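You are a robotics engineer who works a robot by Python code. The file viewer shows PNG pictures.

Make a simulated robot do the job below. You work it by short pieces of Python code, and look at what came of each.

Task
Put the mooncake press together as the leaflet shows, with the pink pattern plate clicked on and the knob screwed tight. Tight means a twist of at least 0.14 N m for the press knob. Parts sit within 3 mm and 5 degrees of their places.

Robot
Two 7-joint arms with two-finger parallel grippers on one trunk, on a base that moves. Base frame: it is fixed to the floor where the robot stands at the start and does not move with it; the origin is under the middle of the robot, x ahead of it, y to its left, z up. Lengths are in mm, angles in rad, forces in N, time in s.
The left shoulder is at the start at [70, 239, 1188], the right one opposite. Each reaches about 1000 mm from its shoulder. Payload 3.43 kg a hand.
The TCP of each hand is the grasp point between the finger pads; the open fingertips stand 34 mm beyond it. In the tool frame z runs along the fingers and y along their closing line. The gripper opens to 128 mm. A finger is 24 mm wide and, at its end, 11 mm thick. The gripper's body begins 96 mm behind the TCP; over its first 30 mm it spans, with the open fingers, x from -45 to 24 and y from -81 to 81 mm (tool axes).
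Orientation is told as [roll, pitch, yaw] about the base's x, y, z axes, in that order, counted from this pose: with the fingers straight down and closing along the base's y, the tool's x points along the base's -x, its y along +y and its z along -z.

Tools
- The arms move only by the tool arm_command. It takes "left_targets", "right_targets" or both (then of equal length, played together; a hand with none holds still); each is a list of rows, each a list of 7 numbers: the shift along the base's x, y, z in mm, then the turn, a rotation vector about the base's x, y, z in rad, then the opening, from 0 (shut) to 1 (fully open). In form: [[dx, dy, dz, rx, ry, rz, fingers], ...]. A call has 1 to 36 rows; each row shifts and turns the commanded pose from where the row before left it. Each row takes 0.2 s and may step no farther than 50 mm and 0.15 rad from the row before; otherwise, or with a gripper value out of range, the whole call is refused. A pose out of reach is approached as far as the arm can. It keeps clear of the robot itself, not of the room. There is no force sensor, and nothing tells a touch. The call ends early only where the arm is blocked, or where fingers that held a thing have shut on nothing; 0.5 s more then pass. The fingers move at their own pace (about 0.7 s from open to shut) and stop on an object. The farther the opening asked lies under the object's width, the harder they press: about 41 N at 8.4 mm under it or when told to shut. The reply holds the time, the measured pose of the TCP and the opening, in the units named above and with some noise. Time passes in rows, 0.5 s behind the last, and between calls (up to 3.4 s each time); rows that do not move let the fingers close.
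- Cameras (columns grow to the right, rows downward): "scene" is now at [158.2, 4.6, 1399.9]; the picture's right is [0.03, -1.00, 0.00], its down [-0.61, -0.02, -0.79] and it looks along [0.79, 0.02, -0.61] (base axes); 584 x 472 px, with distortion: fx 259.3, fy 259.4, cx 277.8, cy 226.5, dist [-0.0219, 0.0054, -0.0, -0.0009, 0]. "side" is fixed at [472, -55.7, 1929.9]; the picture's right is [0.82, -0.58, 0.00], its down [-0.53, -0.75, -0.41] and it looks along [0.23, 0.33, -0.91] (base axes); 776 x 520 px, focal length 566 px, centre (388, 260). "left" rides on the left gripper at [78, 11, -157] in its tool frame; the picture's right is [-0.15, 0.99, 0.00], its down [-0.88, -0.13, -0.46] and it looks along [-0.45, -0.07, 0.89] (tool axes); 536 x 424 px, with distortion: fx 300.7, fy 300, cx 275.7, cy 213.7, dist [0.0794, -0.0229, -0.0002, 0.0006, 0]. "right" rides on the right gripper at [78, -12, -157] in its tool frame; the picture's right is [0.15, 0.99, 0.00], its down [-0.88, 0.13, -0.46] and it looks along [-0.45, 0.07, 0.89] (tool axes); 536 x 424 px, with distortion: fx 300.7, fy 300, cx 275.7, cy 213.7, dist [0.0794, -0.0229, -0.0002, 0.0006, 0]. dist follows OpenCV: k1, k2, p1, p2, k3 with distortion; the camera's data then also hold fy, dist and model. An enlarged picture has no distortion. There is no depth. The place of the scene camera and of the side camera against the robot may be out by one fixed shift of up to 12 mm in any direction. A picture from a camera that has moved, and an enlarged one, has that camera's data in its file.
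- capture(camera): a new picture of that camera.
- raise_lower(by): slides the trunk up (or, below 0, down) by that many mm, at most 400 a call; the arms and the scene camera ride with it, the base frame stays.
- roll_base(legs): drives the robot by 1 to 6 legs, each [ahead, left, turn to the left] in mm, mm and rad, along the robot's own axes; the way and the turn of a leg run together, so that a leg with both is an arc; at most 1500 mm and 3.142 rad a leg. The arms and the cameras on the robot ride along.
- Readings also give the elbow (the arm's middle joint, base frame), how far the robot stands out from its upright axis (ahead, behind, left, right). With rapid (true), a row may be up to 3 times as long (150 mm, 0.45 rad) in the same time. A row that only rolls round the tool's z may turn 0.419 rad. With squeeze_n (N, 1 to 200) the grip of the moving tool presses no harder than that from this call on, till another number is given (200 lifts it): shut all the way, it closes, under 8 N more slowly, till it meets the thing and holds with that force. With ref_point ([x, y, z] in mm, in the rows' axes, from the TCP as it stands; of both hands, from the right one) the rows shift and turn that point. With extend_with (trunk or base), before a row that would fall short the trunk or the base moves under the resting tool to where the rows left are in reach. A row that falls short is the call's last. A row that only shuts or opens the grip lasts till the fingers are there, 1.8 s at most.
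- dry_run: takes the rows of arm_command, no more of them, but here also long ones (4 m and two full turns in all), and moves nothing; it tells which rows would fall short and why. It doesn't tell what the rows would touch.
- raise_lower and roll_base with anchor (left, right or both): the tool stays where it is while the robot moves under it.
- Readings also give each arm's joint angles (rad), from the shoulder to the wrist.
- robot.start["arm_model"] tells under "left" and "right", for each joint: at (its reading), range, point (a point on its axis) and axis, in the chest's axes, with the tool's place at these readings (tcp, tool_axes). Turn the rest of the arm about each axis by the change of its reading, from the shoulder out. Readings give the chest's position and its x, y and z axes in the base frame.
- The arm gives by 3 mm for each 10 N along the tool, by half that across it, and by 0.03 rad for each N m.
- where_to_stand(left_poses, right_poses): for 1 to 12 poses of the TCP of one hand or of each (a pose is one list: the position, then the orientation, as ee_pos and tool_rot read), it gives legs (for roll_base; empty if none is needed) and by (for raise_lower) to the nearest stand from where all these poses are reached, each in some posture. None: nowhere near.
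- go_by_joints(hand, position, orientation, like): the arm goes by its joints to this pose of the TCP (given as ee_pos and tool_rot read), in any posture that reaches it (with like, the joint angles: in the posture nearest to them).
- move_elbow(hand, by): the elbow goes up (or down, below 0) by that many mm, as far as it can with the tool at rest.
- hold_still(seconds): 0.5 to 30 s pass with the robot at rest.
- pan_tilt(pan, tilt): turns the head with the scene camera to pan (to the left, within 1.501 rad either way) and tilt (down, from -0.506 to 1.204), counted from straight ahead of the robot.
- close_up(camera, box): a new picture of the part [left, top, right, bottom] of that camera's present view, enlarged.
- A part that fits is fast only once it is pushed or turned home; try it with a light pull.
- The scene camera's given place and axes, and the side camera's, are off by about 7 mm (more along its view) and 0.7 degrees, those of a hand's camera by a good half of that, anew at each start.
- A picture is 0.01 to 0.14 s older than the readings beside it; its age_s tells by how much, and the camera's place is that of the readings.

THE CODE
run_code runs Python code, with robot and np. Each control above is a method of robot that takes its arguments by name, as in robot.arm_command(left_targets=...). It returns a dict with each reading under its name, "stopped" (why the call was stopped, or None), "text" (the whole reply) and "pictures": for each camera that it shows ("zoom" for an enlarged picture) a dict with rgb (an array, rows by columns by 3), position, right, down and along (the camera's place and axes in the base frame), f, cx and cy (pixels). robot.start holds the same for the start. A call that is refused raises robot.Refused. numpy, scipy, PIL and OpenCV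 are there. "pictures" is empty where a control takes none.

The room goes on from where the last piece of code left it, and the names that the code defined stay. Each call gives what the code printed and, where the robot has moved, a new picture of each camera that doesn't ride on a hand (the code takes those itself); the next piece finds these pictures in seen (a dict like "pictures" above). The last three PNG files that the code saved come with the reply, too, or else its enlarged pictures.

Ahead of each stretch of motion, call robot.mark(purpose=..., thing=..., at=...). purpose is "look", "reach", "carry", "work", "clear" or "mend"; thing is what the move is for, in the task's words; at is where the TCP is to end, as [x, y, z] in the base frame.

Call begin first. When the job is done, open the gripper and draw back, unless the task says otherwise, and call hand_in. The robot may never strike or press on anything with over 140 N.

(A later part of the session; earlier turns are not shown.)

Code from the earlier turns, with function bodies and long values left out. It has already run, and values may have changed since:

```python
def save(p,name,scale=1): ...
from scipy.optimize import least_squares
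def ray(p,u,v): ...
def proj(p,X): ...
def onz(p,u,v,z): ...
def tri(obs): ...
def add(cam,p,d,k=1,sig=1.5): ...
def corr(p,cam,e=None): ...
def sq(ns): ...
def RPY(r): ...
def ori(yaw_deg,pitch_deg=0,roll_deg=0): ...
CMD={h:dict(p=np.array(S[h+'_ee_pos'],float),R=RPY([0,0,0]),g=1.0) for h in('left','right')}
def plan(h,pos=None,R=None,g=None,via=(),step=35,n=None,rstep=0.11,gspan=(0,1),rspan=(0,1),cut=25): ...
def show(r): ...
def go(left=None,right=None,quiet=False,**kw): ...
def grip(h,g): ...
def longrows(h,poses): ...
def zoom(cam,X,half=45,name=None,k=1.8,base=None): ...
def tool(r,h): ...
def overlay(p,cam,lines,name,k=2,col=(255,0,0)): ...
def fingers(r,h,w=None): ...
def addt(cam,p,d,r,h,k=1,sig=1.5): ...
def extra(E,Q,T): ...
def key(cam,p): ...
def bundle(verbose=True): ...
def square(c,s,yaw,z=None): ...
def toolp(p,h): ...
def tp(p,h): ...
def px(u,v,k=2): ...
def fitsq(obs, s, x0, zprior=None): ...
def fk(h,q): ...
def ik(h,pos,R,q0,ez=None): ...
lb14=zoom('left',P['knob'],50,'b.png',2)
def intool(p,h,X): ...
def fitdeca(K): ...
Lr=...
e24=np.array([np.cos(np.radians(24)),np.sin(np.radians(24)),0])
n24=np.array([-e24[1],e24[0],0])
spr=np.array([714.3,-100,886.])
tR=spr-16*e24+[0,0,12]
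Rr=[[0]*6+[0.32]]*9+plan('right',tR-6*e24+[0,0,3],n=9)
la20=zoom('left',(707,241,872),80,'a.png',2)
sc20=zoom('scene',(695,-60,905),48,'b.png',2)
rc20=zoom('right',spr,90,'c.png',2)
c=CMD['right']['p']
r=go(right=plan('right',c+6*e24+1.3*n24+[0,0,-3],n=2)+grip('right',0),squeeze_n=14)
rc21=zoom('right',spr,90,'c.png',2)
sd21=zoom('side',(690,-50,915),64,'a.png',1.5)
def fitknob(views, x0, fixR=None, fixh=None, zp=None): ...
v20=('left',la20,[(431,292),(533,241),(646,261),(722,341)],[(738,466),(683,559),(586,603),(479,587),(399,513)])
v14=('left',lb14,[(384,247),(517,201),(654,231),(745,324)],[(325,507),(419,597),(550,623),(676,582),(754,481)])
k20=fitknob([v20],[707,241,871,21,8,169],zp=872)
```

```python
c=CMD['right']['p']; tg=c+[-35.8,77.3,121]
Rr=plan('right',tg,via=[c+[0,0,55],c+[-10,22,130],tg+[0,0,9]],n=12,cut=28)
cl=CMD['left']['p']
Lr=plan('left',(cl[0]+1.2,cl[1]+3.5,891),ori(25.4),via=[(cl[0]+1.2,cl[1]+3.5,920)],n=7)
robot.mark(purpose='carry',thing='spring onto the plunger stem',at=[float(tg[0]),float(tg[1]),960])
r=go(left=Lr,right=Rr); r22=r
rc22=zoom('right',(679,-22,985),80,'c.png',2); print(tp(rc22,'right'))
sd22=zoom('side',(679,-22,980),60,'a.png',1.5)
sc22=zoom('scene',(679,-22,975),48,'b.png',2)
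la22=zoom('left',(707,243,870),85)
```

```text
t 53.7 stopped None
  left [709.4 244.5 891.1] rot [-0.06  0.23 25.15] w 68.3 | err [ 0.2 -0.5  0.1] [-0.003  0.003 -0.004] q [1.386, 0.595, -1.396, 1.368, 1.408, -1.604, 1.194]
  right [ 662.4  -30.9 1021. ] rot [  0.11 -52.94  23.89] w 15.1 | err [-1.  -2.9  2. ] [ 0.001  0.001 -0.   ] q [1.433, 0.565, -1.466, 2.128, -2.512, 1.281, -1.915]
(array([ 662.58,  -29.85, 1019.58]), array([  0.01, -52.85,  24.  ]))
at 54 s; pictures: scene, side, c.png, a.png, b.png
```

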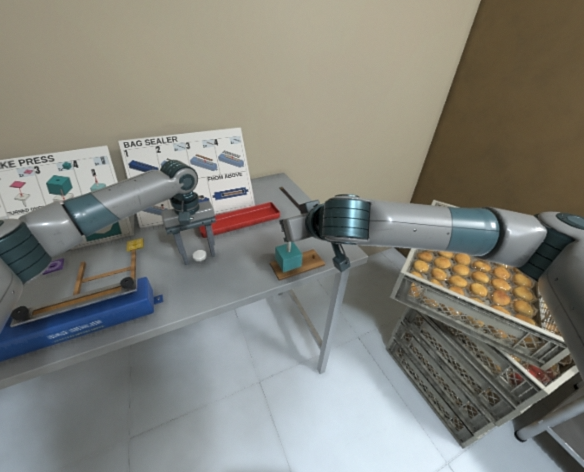

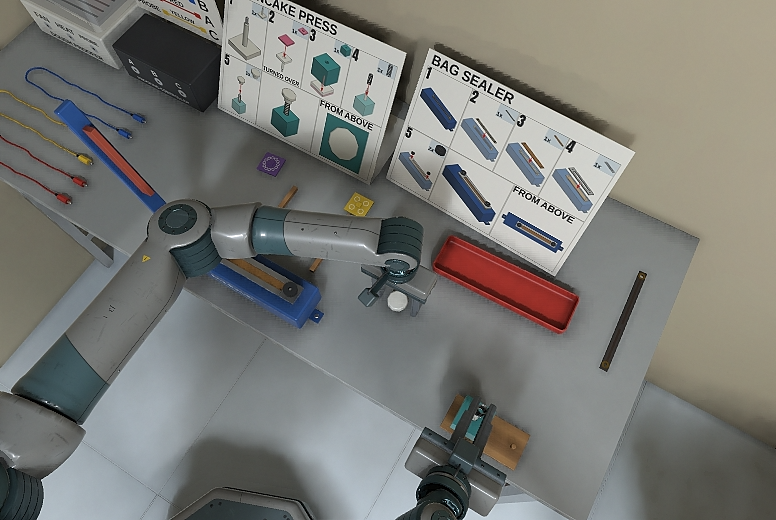

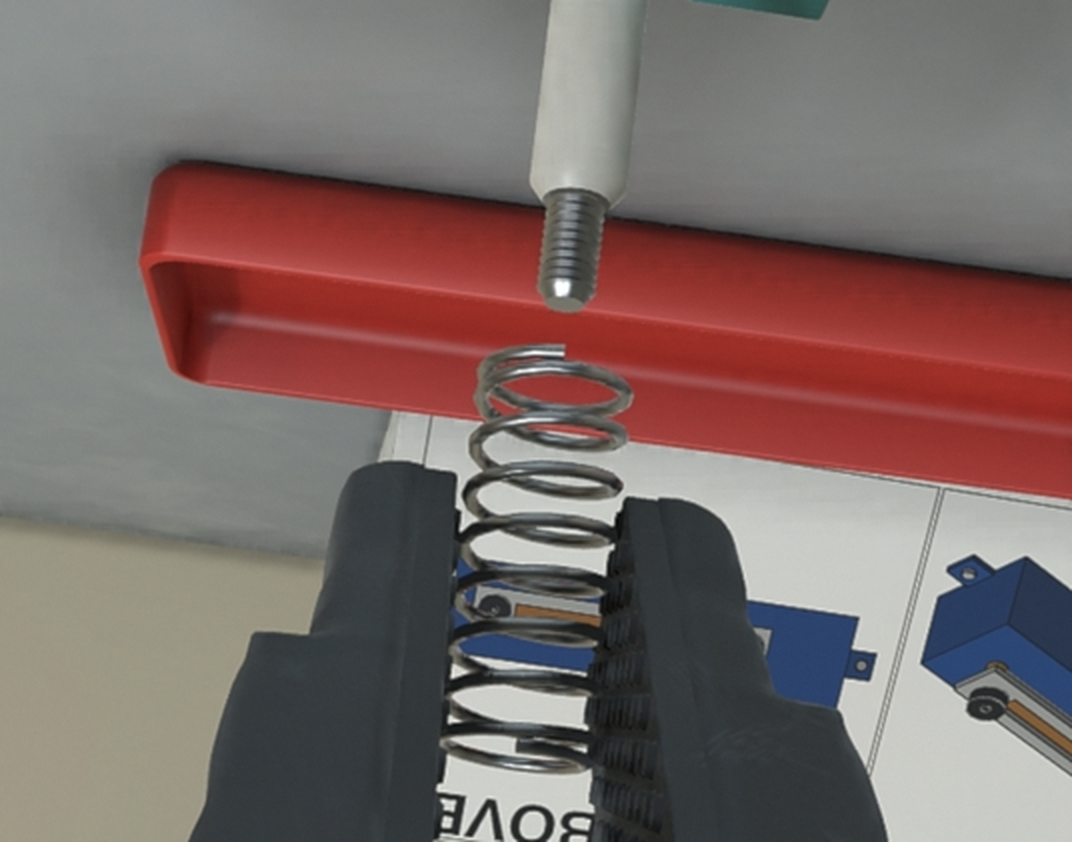

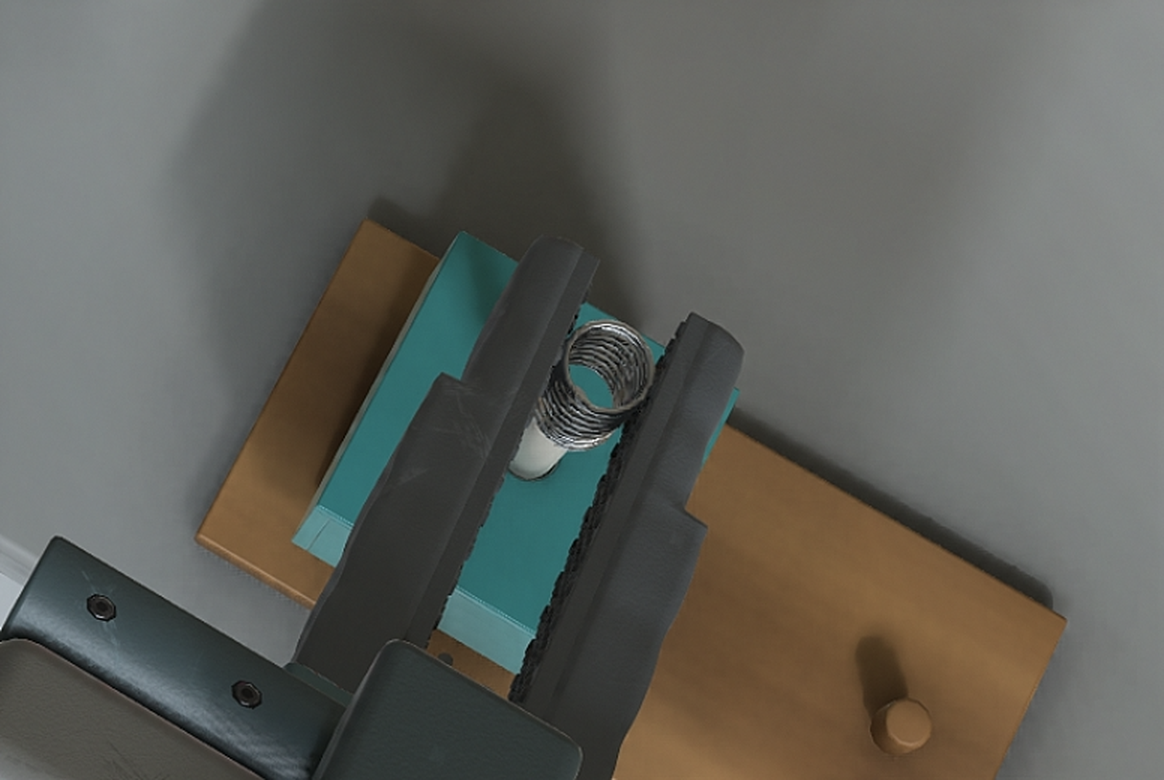

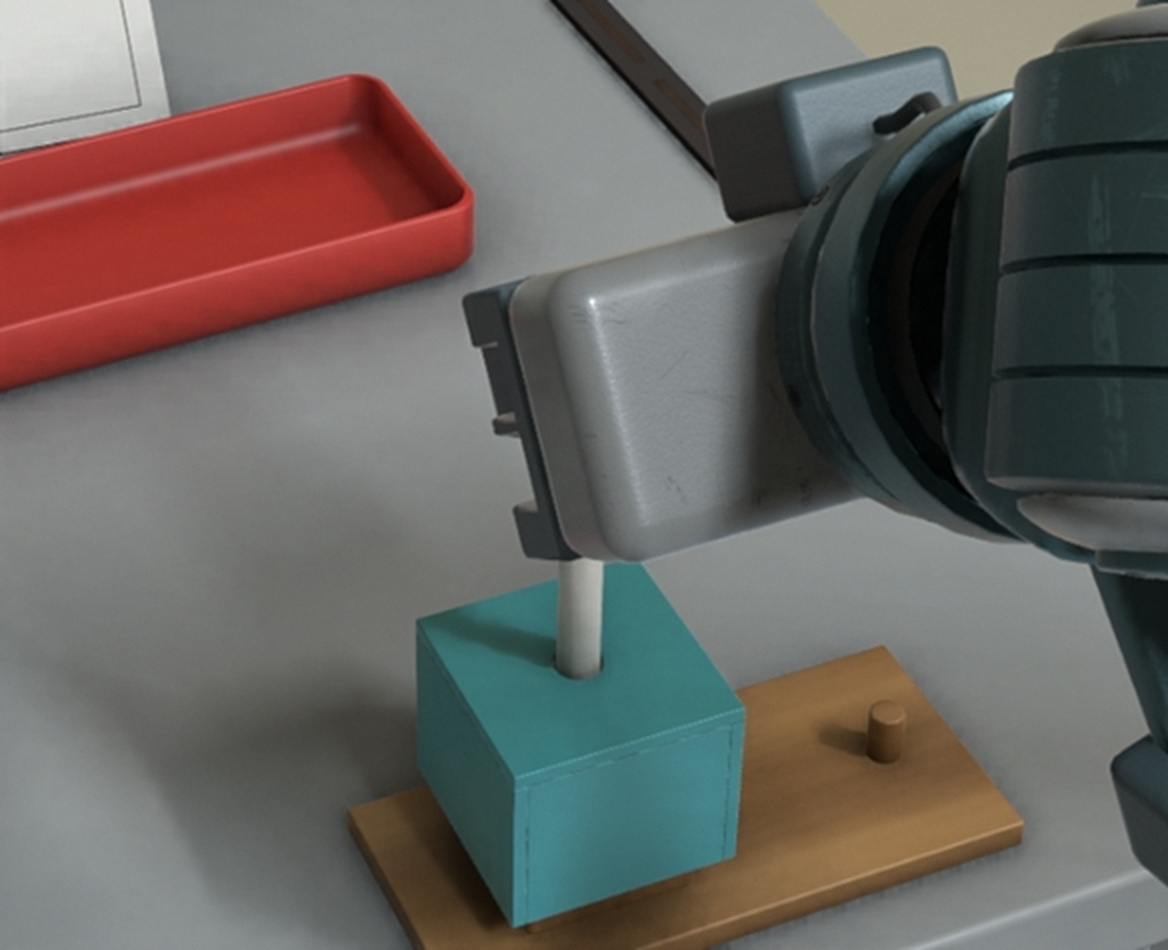

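```python
tip=tri([(corr(sd21,'side'),*px(488,260,1.5)),(corr(rc22,'right'),*px(566,303))]); print(tip)
top=tri([(corr(sd22,'side'),*px(610,366,1.5)),(corr(rc22,'right'),*px(519,752))]); print(top)
bot=tri([(corr(sd22,'side'),*px(577,408,1.5)),(corr(rc22,'right'),*px(556,380))]); print(bot)
print(tip[0]-top[0],tip[0]-bot[0], onz(corr(sd21,'side'),*px(451,305,1.5),920))
save(la22,'a.png',2)
```

```text
(array([677.75 , -21.731, 973.142]), [0.4, 0.4])
(array([ 676.593,  -22.379, 1019.438]), [1.1, 1.1])
(array([675.977, -23.302, 982.232]), [0.9, 0.9])
[  1.156   0.648 -46.297] [ 1.772  1.571 -9.09 ] [678.217 -22.601 920.   ]
at 54 s; pictures: a.png
```

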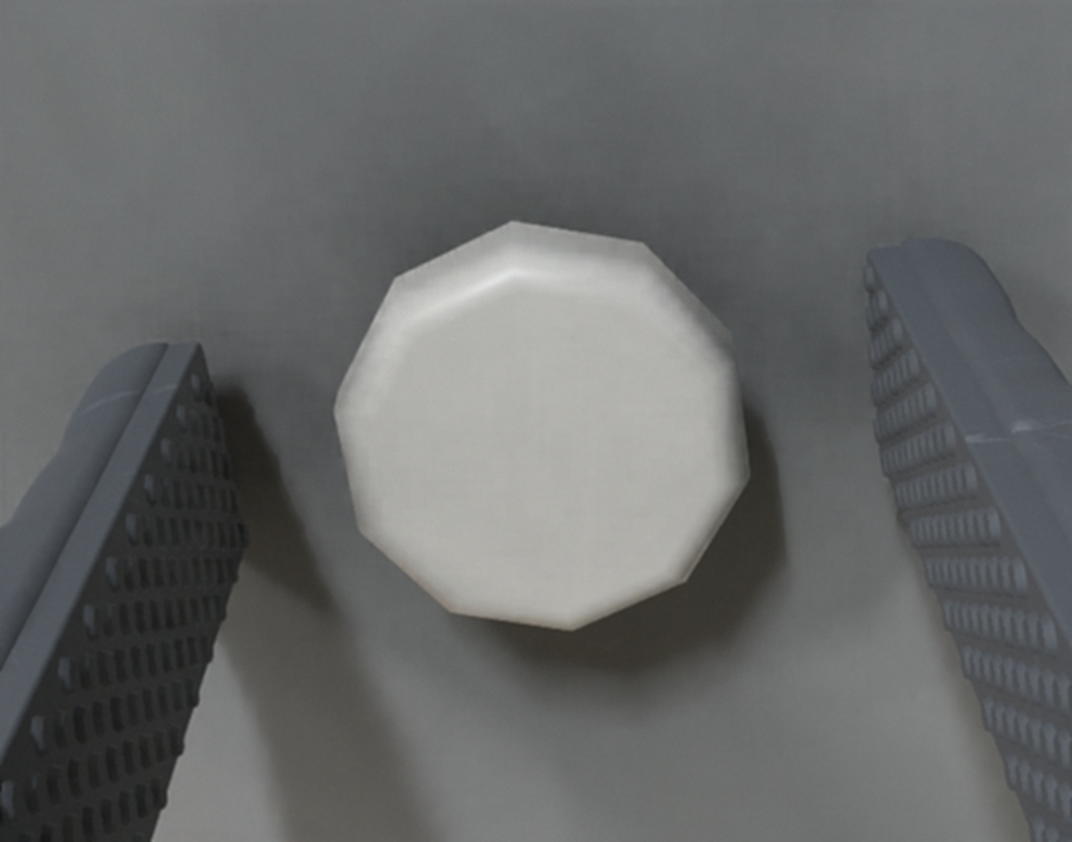

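```python
v22=('left',la22,[(395,277),(513,220),(643,243),(729,335)],[(750,473),(686,582),(573,630),(450,613),(359,530)])
k22=fitknob([v22],[707,241,871,21,7,169],fixR=21);print(k22,intool(la22,'left',k22[0][:3]))
c=CMD['right']['p']; d=1.5*e24+0.2*n24
r=go(right=plan('right',c+d+[0,0,-16],via=[c+d+[0,0,-5]],n=4))
rc23=zoom('right',(679,-22,970),80,'c.png',2); print(tp(rc23,'right'))
sd23=zoom('side',(679,-22,980),60,'a.png',1.5)
```

```text
(array([708.77 , 243.962, 872.11 ,  21.   ,   6.874, 169.478]), 0.78) [-0.332 -1.535 20.739]
t 54.9 stopped None
  left [709.4 244.7 891. ] rot [-0.06  0.23 25.15] w 68.3 | err [ 0.2 -0.3  0. ] [-0.003  0.003 -0.004] q [1.386, 0.595, -1.396, 1.368, 1.408, -1.604, 1.194]
  right [ 664.2  -28.8 1004.4] rot [  0.11 -52.94  23.89] w 15.1 | err [-0.4 -1.6  1.4] [ 0.001  0.001 -0.   ] q [1.407, 0.564, -1.478, 2.119, -2.546, 1.265, -1.911]
(array([ 663.44,  -29.66, 1003.06]), array([  0.01, -52.88,  24.04]))
at 55 s; pictures: scene, side, c.png, a.png
```

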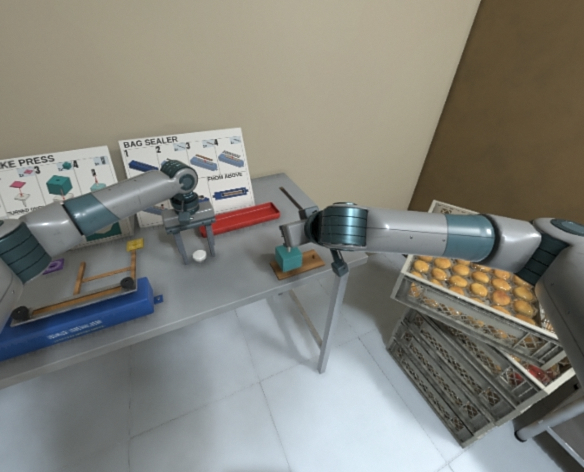

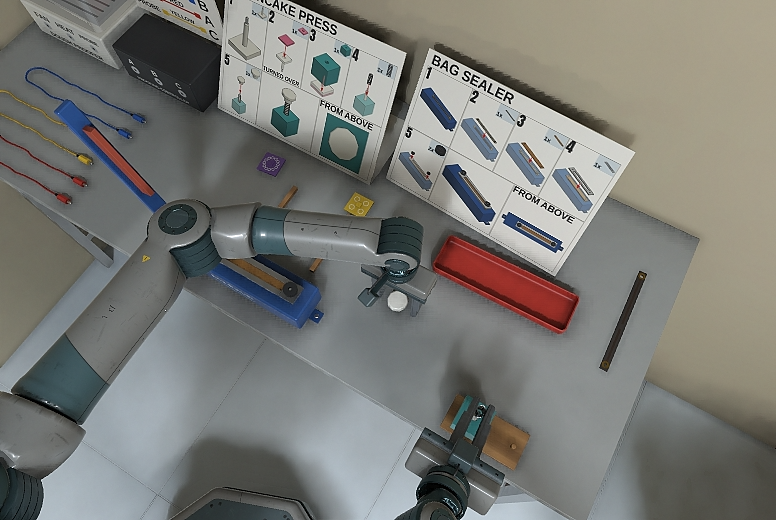

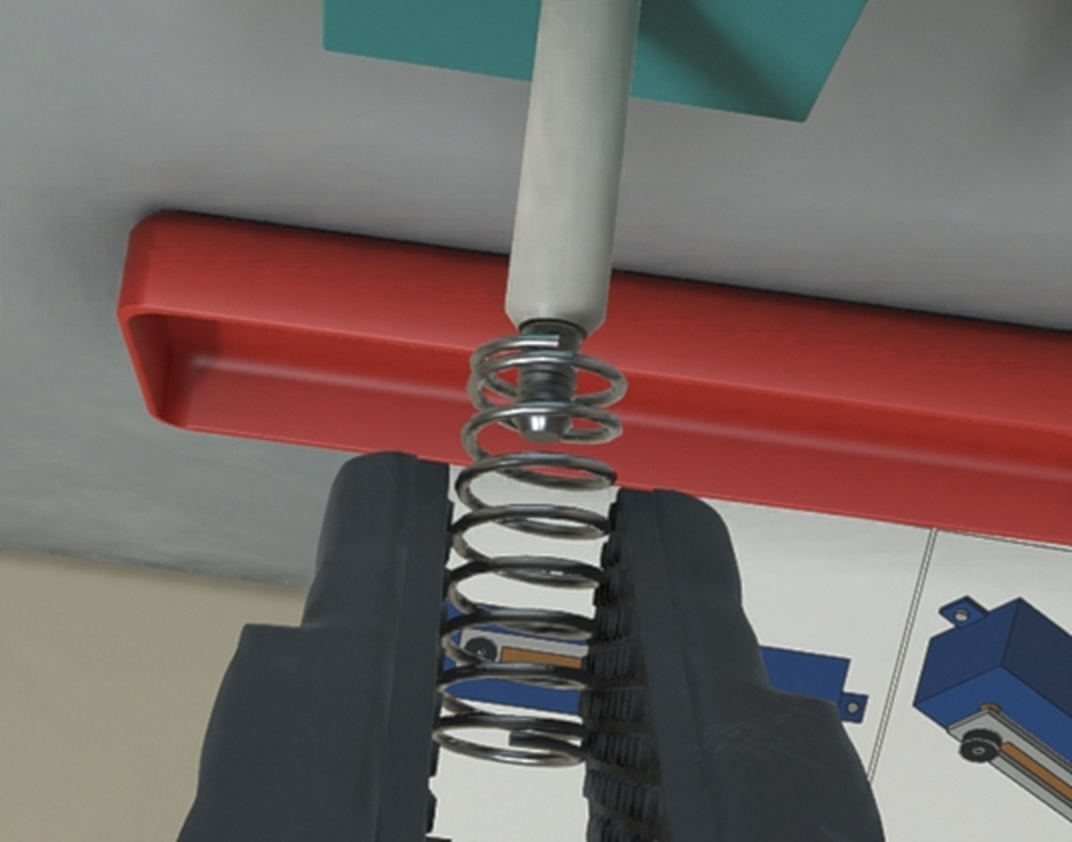

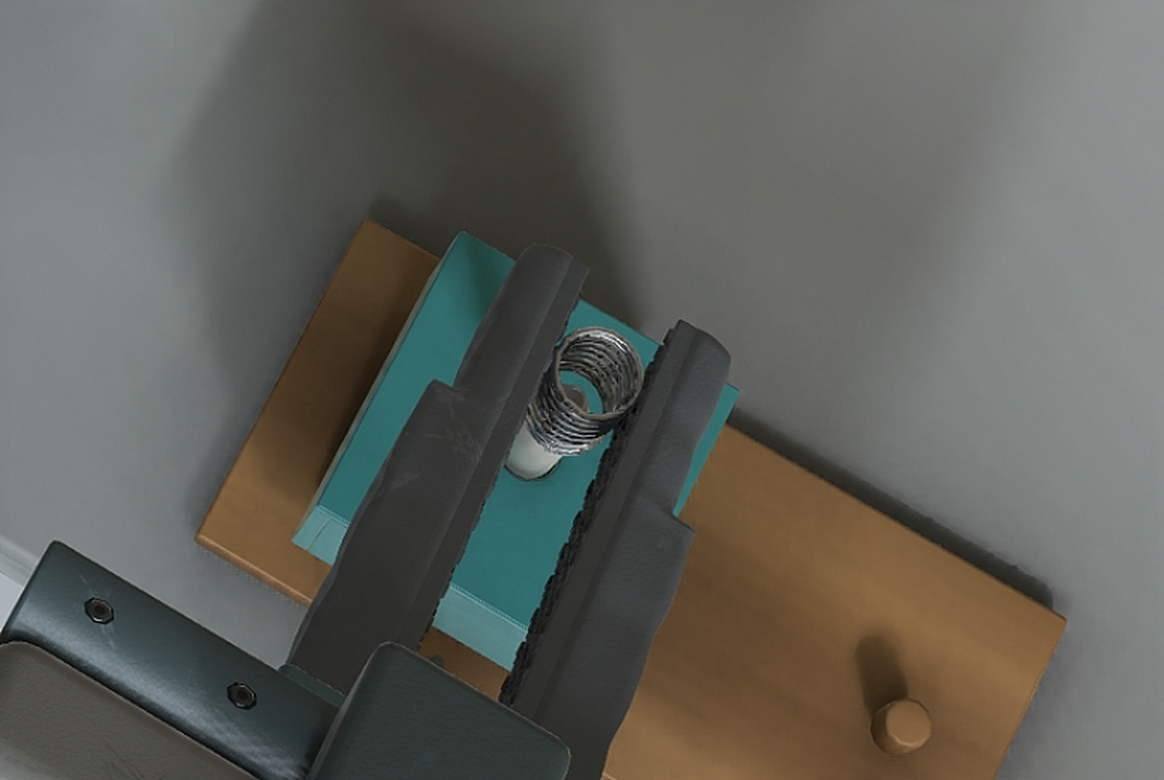

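```python
c=CMD['right']['p']
r=go(right=[[0.2,0.1,-2,0,0,0,0],[0,0,-3,0,0,0,0],[0,0,-4,0,0,0,0]]+[[0,0,-z,0,0,0,0] for z in(6,8,8,7,4,1.5)])
rc24=zoom('right',(679,-22,945),80,'c.png',2); print(tp(rc24,'right'))
sd24=zoom('side',(679,-22,980),60,'a.png',1.5)
```

```text
t 57.1 stopped None
  left [709.3 244.7 891. ] rot [-0.06  0.23 25.15] w 68.3 | err [ 0.1 -0.3  0. ] [-0.003  0.003 -0.004] q [1.386, 0.595, -1.396, 1.368, 1.408, -1.604, 1.194]
  right [662.8 -29.5 960.8] rot [  0.11 -52.88  24.01] w 15.1 | err [-2.  -2.4  1.3] [0.    0.002 0.002] q [1.332, 0.564, -1.513, 2.098, -2.642, 1.227, -1.897]
(array([663.7 , -30.01, 959.88]), array([  0.1 , -52.98,  23.96]))
at 57 s; pictures: scene, side, c.png, a.png
```

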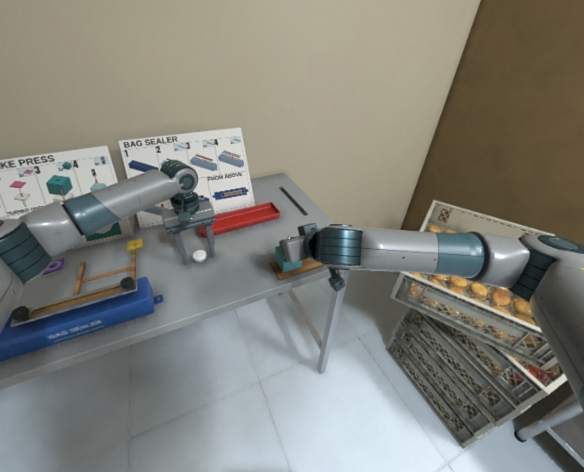

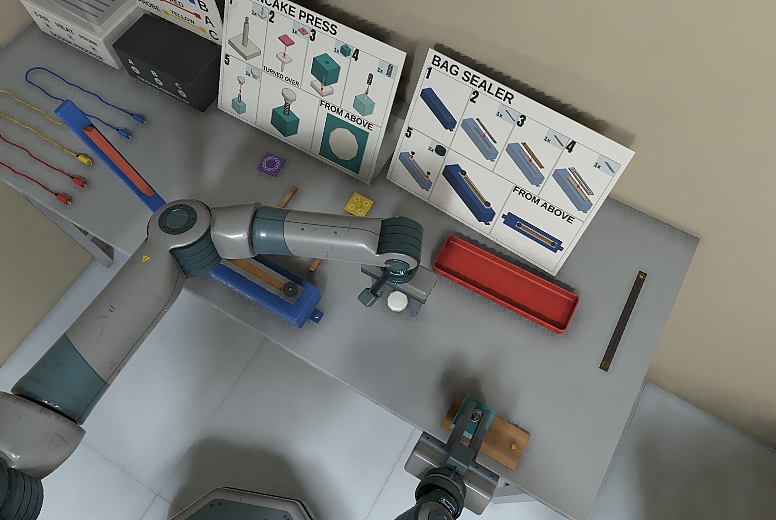

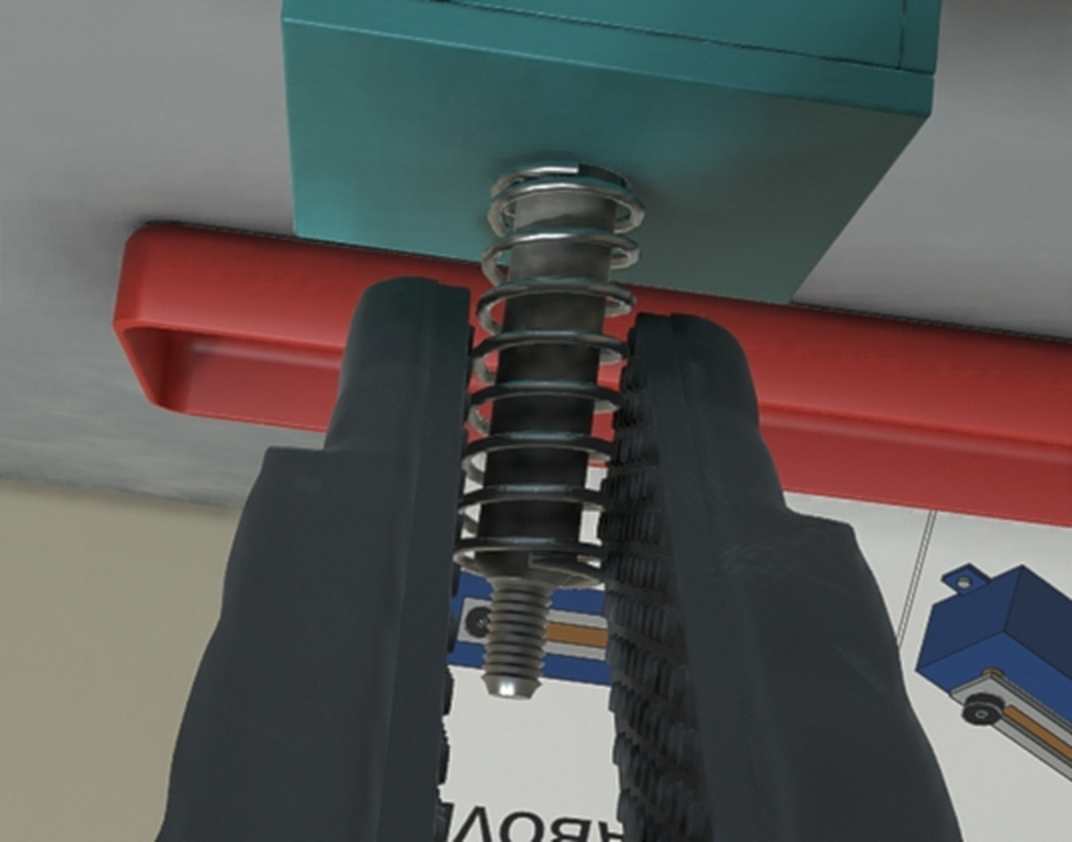

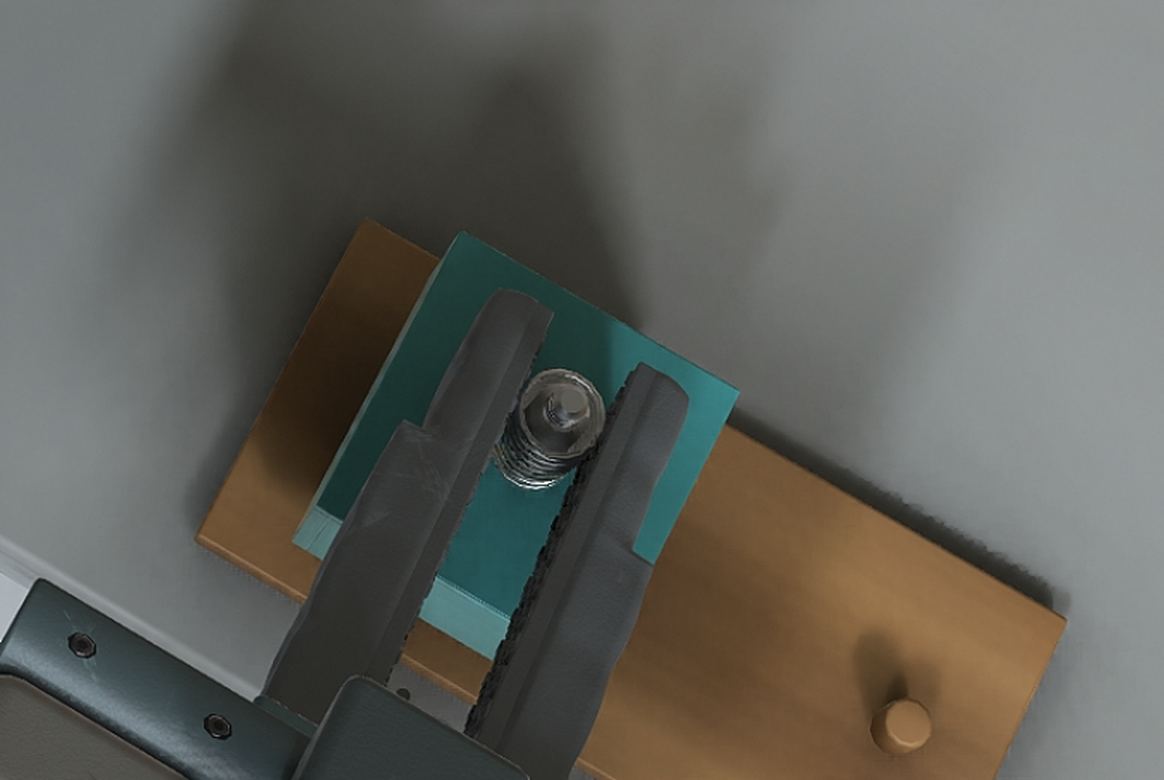

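```python
q=corr(sd21,'side'); H=np.array([onz(q,*px(u,v,1.5),920) for u,v in[(387,99),(649,251),(517,514),(251,358)]]); e=np.roll(H,-1,0)-H; print(H.mean(0),np.degrees(np.arctan2(e[:,1],e[:,0]))%90)
robot.mark(purpose='clear',thing='spring',at=[float(v) for v in CMD['right']['p']])
r=go(right=grip('right',0.6),quiet=True)
c=CMD['right']['p']; tg=np.r_[(c+1.5*e24)[:2],923.5]
robot.mark(purpose='reach',thing='press housing, to steady it',at=[float(v) for v in tg])
r=go(right=plan('right',tg,n=4))
rc25=zoom('right',(679,-22,935),130,'c.png',2); print(tp(rc25,'right'))
sd25=zoom('side',(679,-22,950),70,'a.png',1.5)
```

```text
[678.345 -22.405 920.   ] [23.618 23.77  24.022 23.897]
t 59.2 stopped None
  left [709.3 244.6 891. ] rot [-0.06  0.23 25.15] w 68.3 | err [ 0.1 -0.4  0. ] [-0.003  0.003 -0.004] q [1.386, 0.595, -1.396, 1.368, 1.408, -1.604, 1.194]
  right [664.2 -28.1 924.4] rot [  0.11 -52.77  23.89] w 76.4 | err [-2.  -1.6  0.9] [-0.001  0.004 -0.   ] q [1.272, 0.559, -1.538, 2.065, -2.717, 1.19, -1.887]
(array([664.68, -28.31, 923.83]), array([  0.12, -52.86,  23.91]))
at 59 s; pictures: scene, side, c.png, a.png
```

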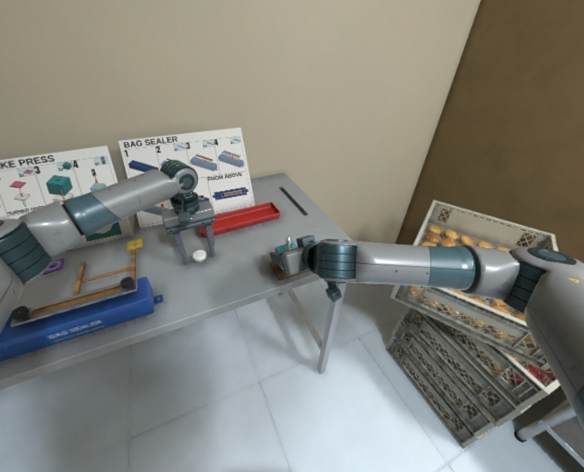

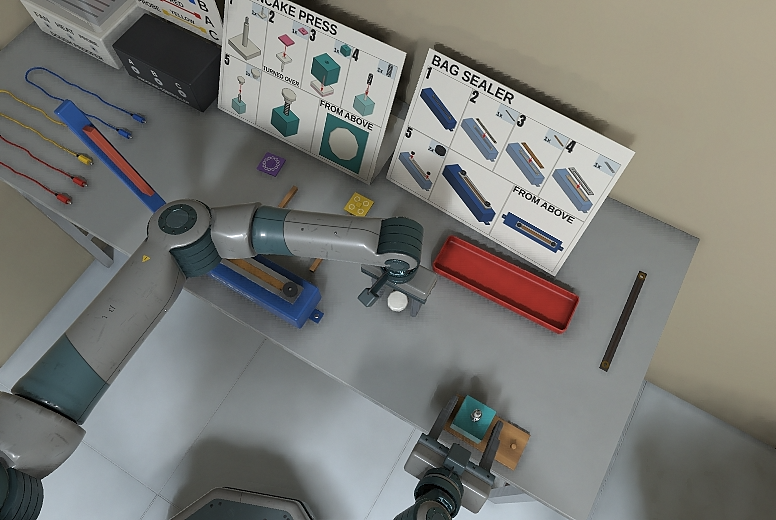

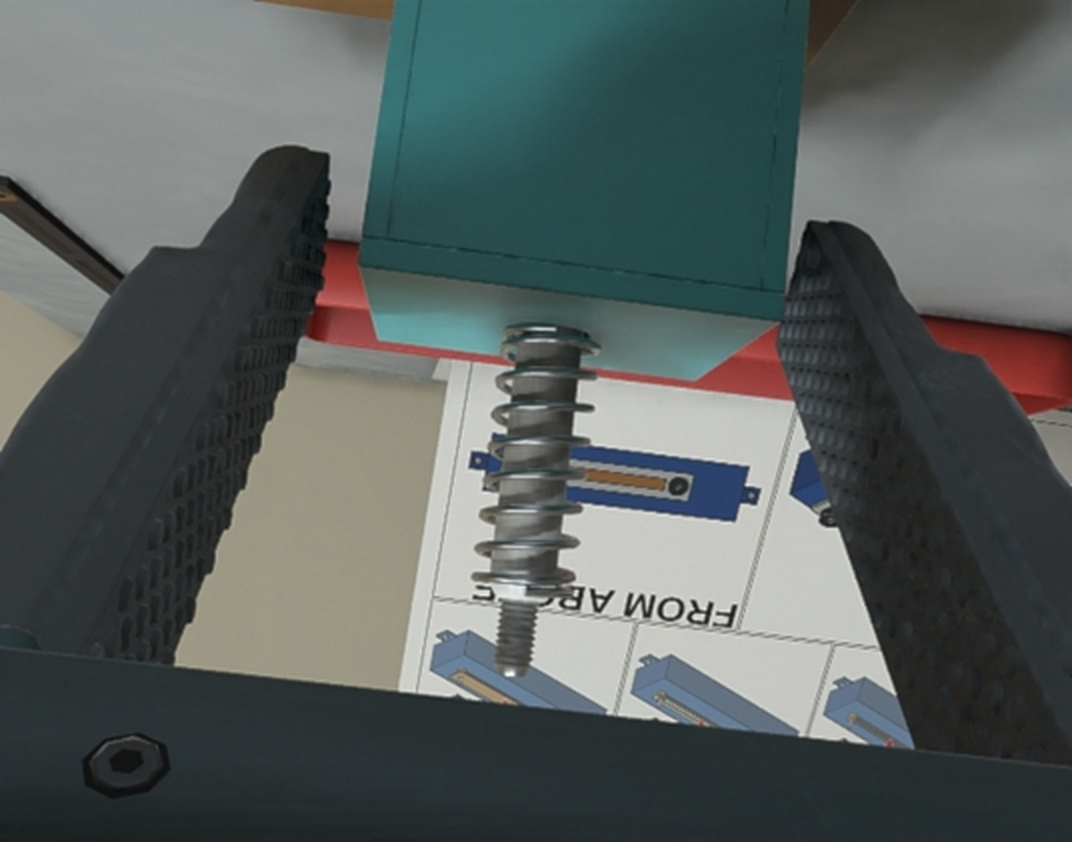

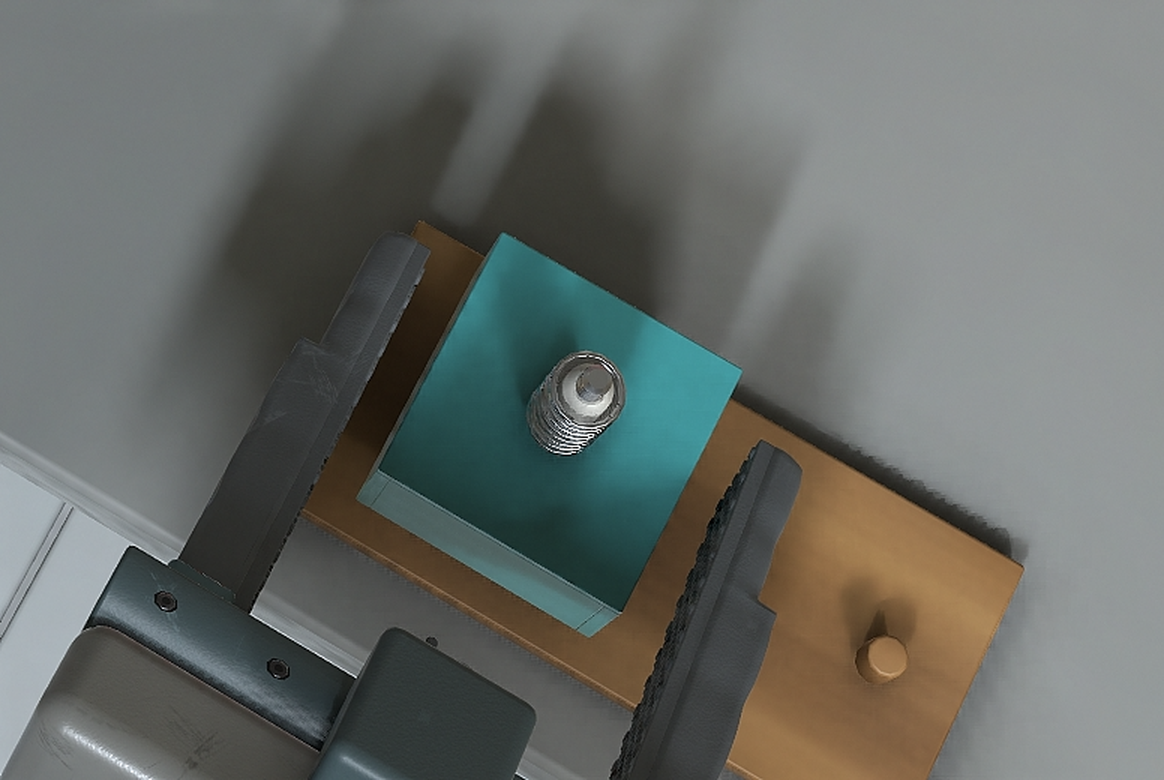

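```python
r=go(right=grip('right',0),squeeze_n=35)
robot.mark(purpose='reach',thing='press knob',at=[709,245,891])
r=go(left=[[-0.7,-0.4,0,0,0,0.002,0.52],[0,0,0,0,0,0,0]],squeeze_n=10)
la26=zoom('left',(707,243,870),85,'a.png',2)
rc26=zoom('right',(679,-22,935),130,'c.png',2)
print(robot.dry_run(left_targets=longrows('left',[((705,220,1000),ori(45)),((682,0,1050),ori(98)),((680.5,-21,1025),ori(100)),((680.5,-21,1002),ori(100)),((680.5,-21,1002),ori(10)),((680.5,-21,1002),ori(-80)),((680.5,-21,1002),ori(-170)),((680.5,-21,1002),ori(-228))]))['text'])
```

```text
t 60.2 stopped None
  left [709.3 244.7 891. ] rot [-0.06  0.23 25.15] w 68.3 | err [ 0.1 -0.3  0. ] [-0.003  0.003 -0.004] q [1.386, 0.595, -1.396, 1.368, 1.408, -1.604, 1.194]
  right [665.9 -27.3 924.4] rot [  0.17 -52.77  24.12] w 56.8 | err [-0.3 -0.8  0.9] [0.    0.004 0.004] q [1.271, 0.559, -1.539, 2.063, -2.716, 1.189, -1.888]
t 62.4 stopped None
  left [708.1 243.6 892.1] rot [ 0.11  0.34 25.61] w 40.9 | err [-0.4 -1.   1.1] [-0.001  0.006  0.002] q [1.386, 0.593, -1.395, 1.372, 1.407, -1.609, 1.208]
  right [666.  -27.2 924.4] rot [  0.17 -52.77  24.12] w 56.8 | err [-0.2 -0.7  0.9] [0.    0.004 0.004] q [1.272, 0.559, -1.539, 2.063, -2.716, 1.189, -1.888]
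every row is in reach
at 62 s; pictures: scene, side, a.png, c.png
```

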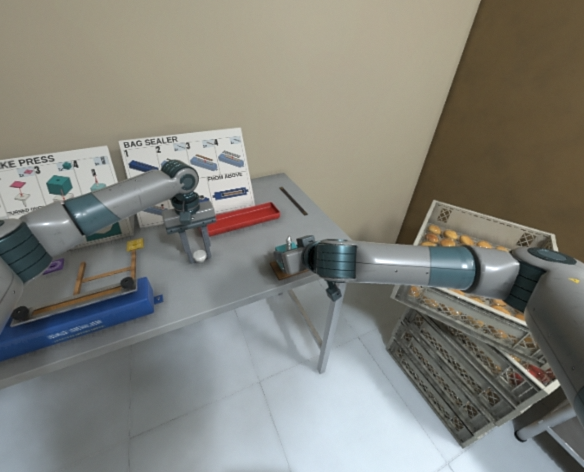

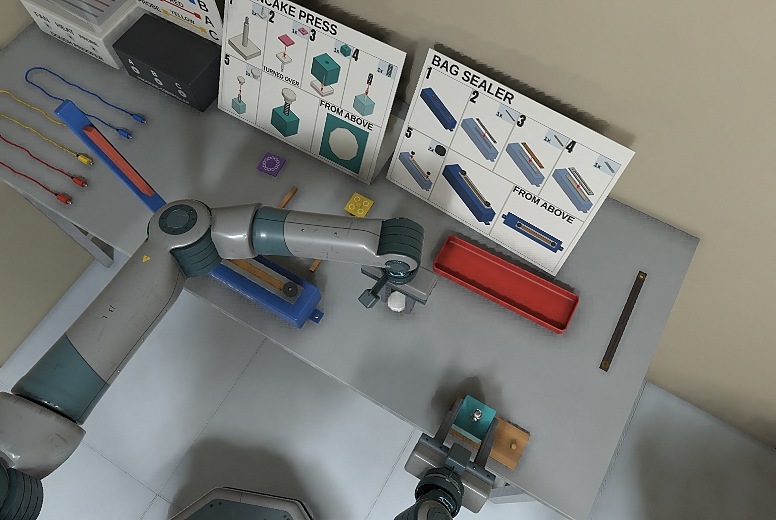

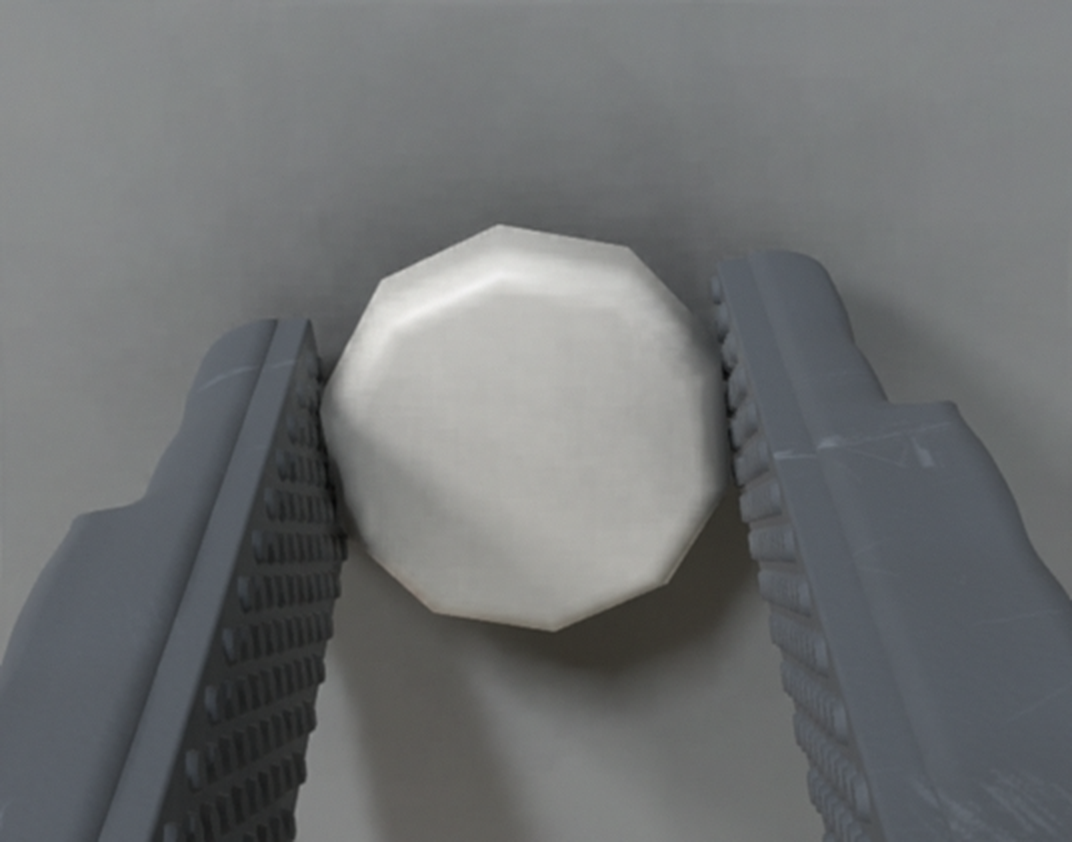

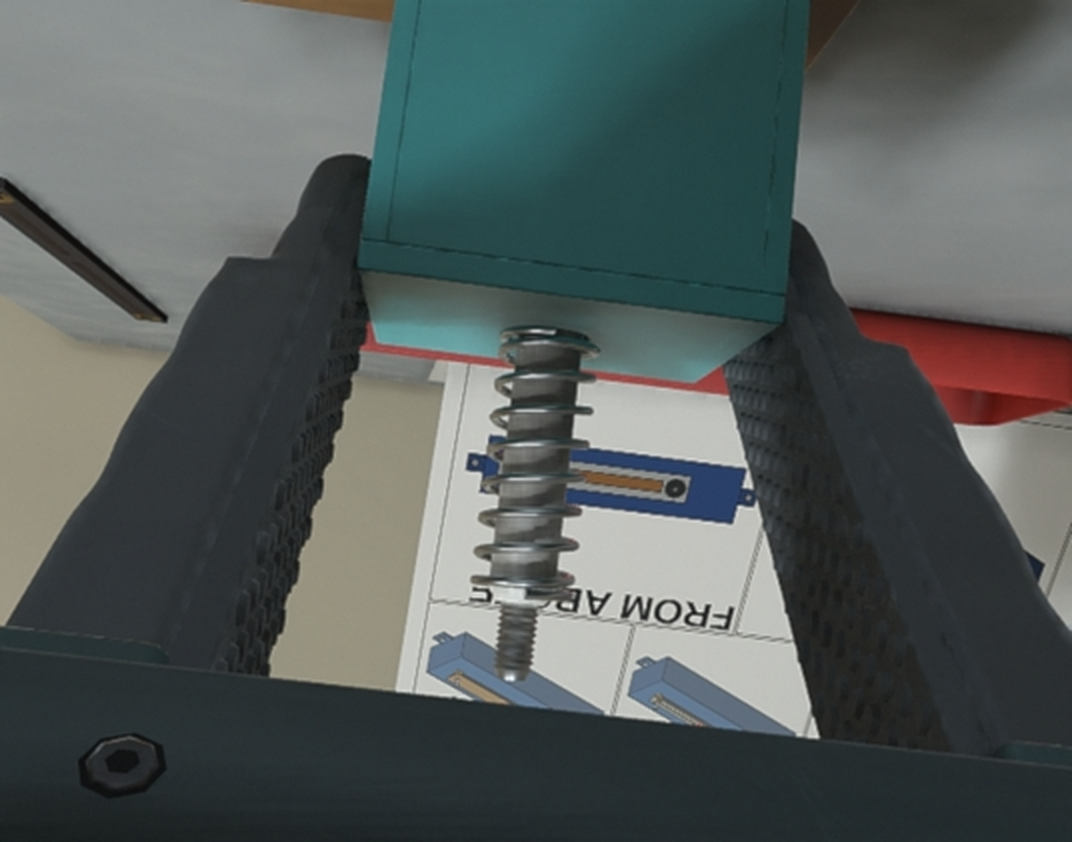

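```python
robot.mark(purpose='carry',thing='press knob onto the thread',at=[680,-22,1013])
c=CMD['left']['p']
r=go(left=plan('left',(680.0,-21,1020),ori(100),via=[(c[0],c[1],950),(695,90,1050),(680,-21,1050)],step=28,cut=40,rspan=(0.08,0.92)))
r27=r
la27=zoom('left',(679,-22,965),110,'a.png',2); print(tp(la27,'left'))
sc27=zoom('scene',(679,-22,965),48,'b.png',2)
rc27=zoom('right',(679,-22,960),60,'c.png',2)
print(r['text'])
```

```text
t 67.3 stopped None
  left [ 679.3  -21.8 1020.2] rot [ 0.06  0.17 99.75] w 40.9 | err [-0.7 -0.8  0.2] [-0.003  0.001 -0.004] q [1.6, 0.133, -1.408, 1.25, 1.546, -1.731, 2.859]
  right [664.5 -28.6 924.1] rot [  0.23 -52.83  24.01] w 56.8 | err [-1.7 -2.1  0.6] [0.001 0.004 0.003] q [1.269, 0.559, -1.536, 2.063, -2.716, 1.19, -1.892]
(array([ 677.02,  -22.23, 1021.81]), array([ 0.05,  0.3 , 99.93]))
time: 67.3
left_ee_pos: [679.3, -21.8, 1020.2]
left_tool_rot: [0.001, 0.003, 1.741]
left_width: 40.9
left_joint angles: [1.6, 0.133, -1.408, 1.25, 1.546, -1.731, 2.859]
left_elbow: [499.4, 266.1, 1203.5]
right_ee_pos: [664.5, -28.6, 924.1]
right_tool_rot: [0.004, -0.922, 0.419]
right_width: 56.8
right_joint angles: [1.269, 0.559, -1.536, 2.063, -2.716, 1.19, -1.892]
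right_elbow: [434.1, -437.2, 1075.7]
left joints allow a turn about the tool's z of: [5.76, -0.175]
trunk travel left (down, up): [-668.0, 272.0]
robot x, y, heading: [-0.9, 2.1, 0.003]
stands out: [747.0, 299.0, 340.0, 506.0]
chest position: [6.2, -0.8, 1187.5]
chest axes: [[1.0, 0.0, -0.0048], [0.0, 1.0, 0.0007], [0.0048, -0.0007, 1.0]]
head pan, tilt: [0.03, 0.649]
at 67 s; pictures: scene, side, a.png, b.png, c.png
```

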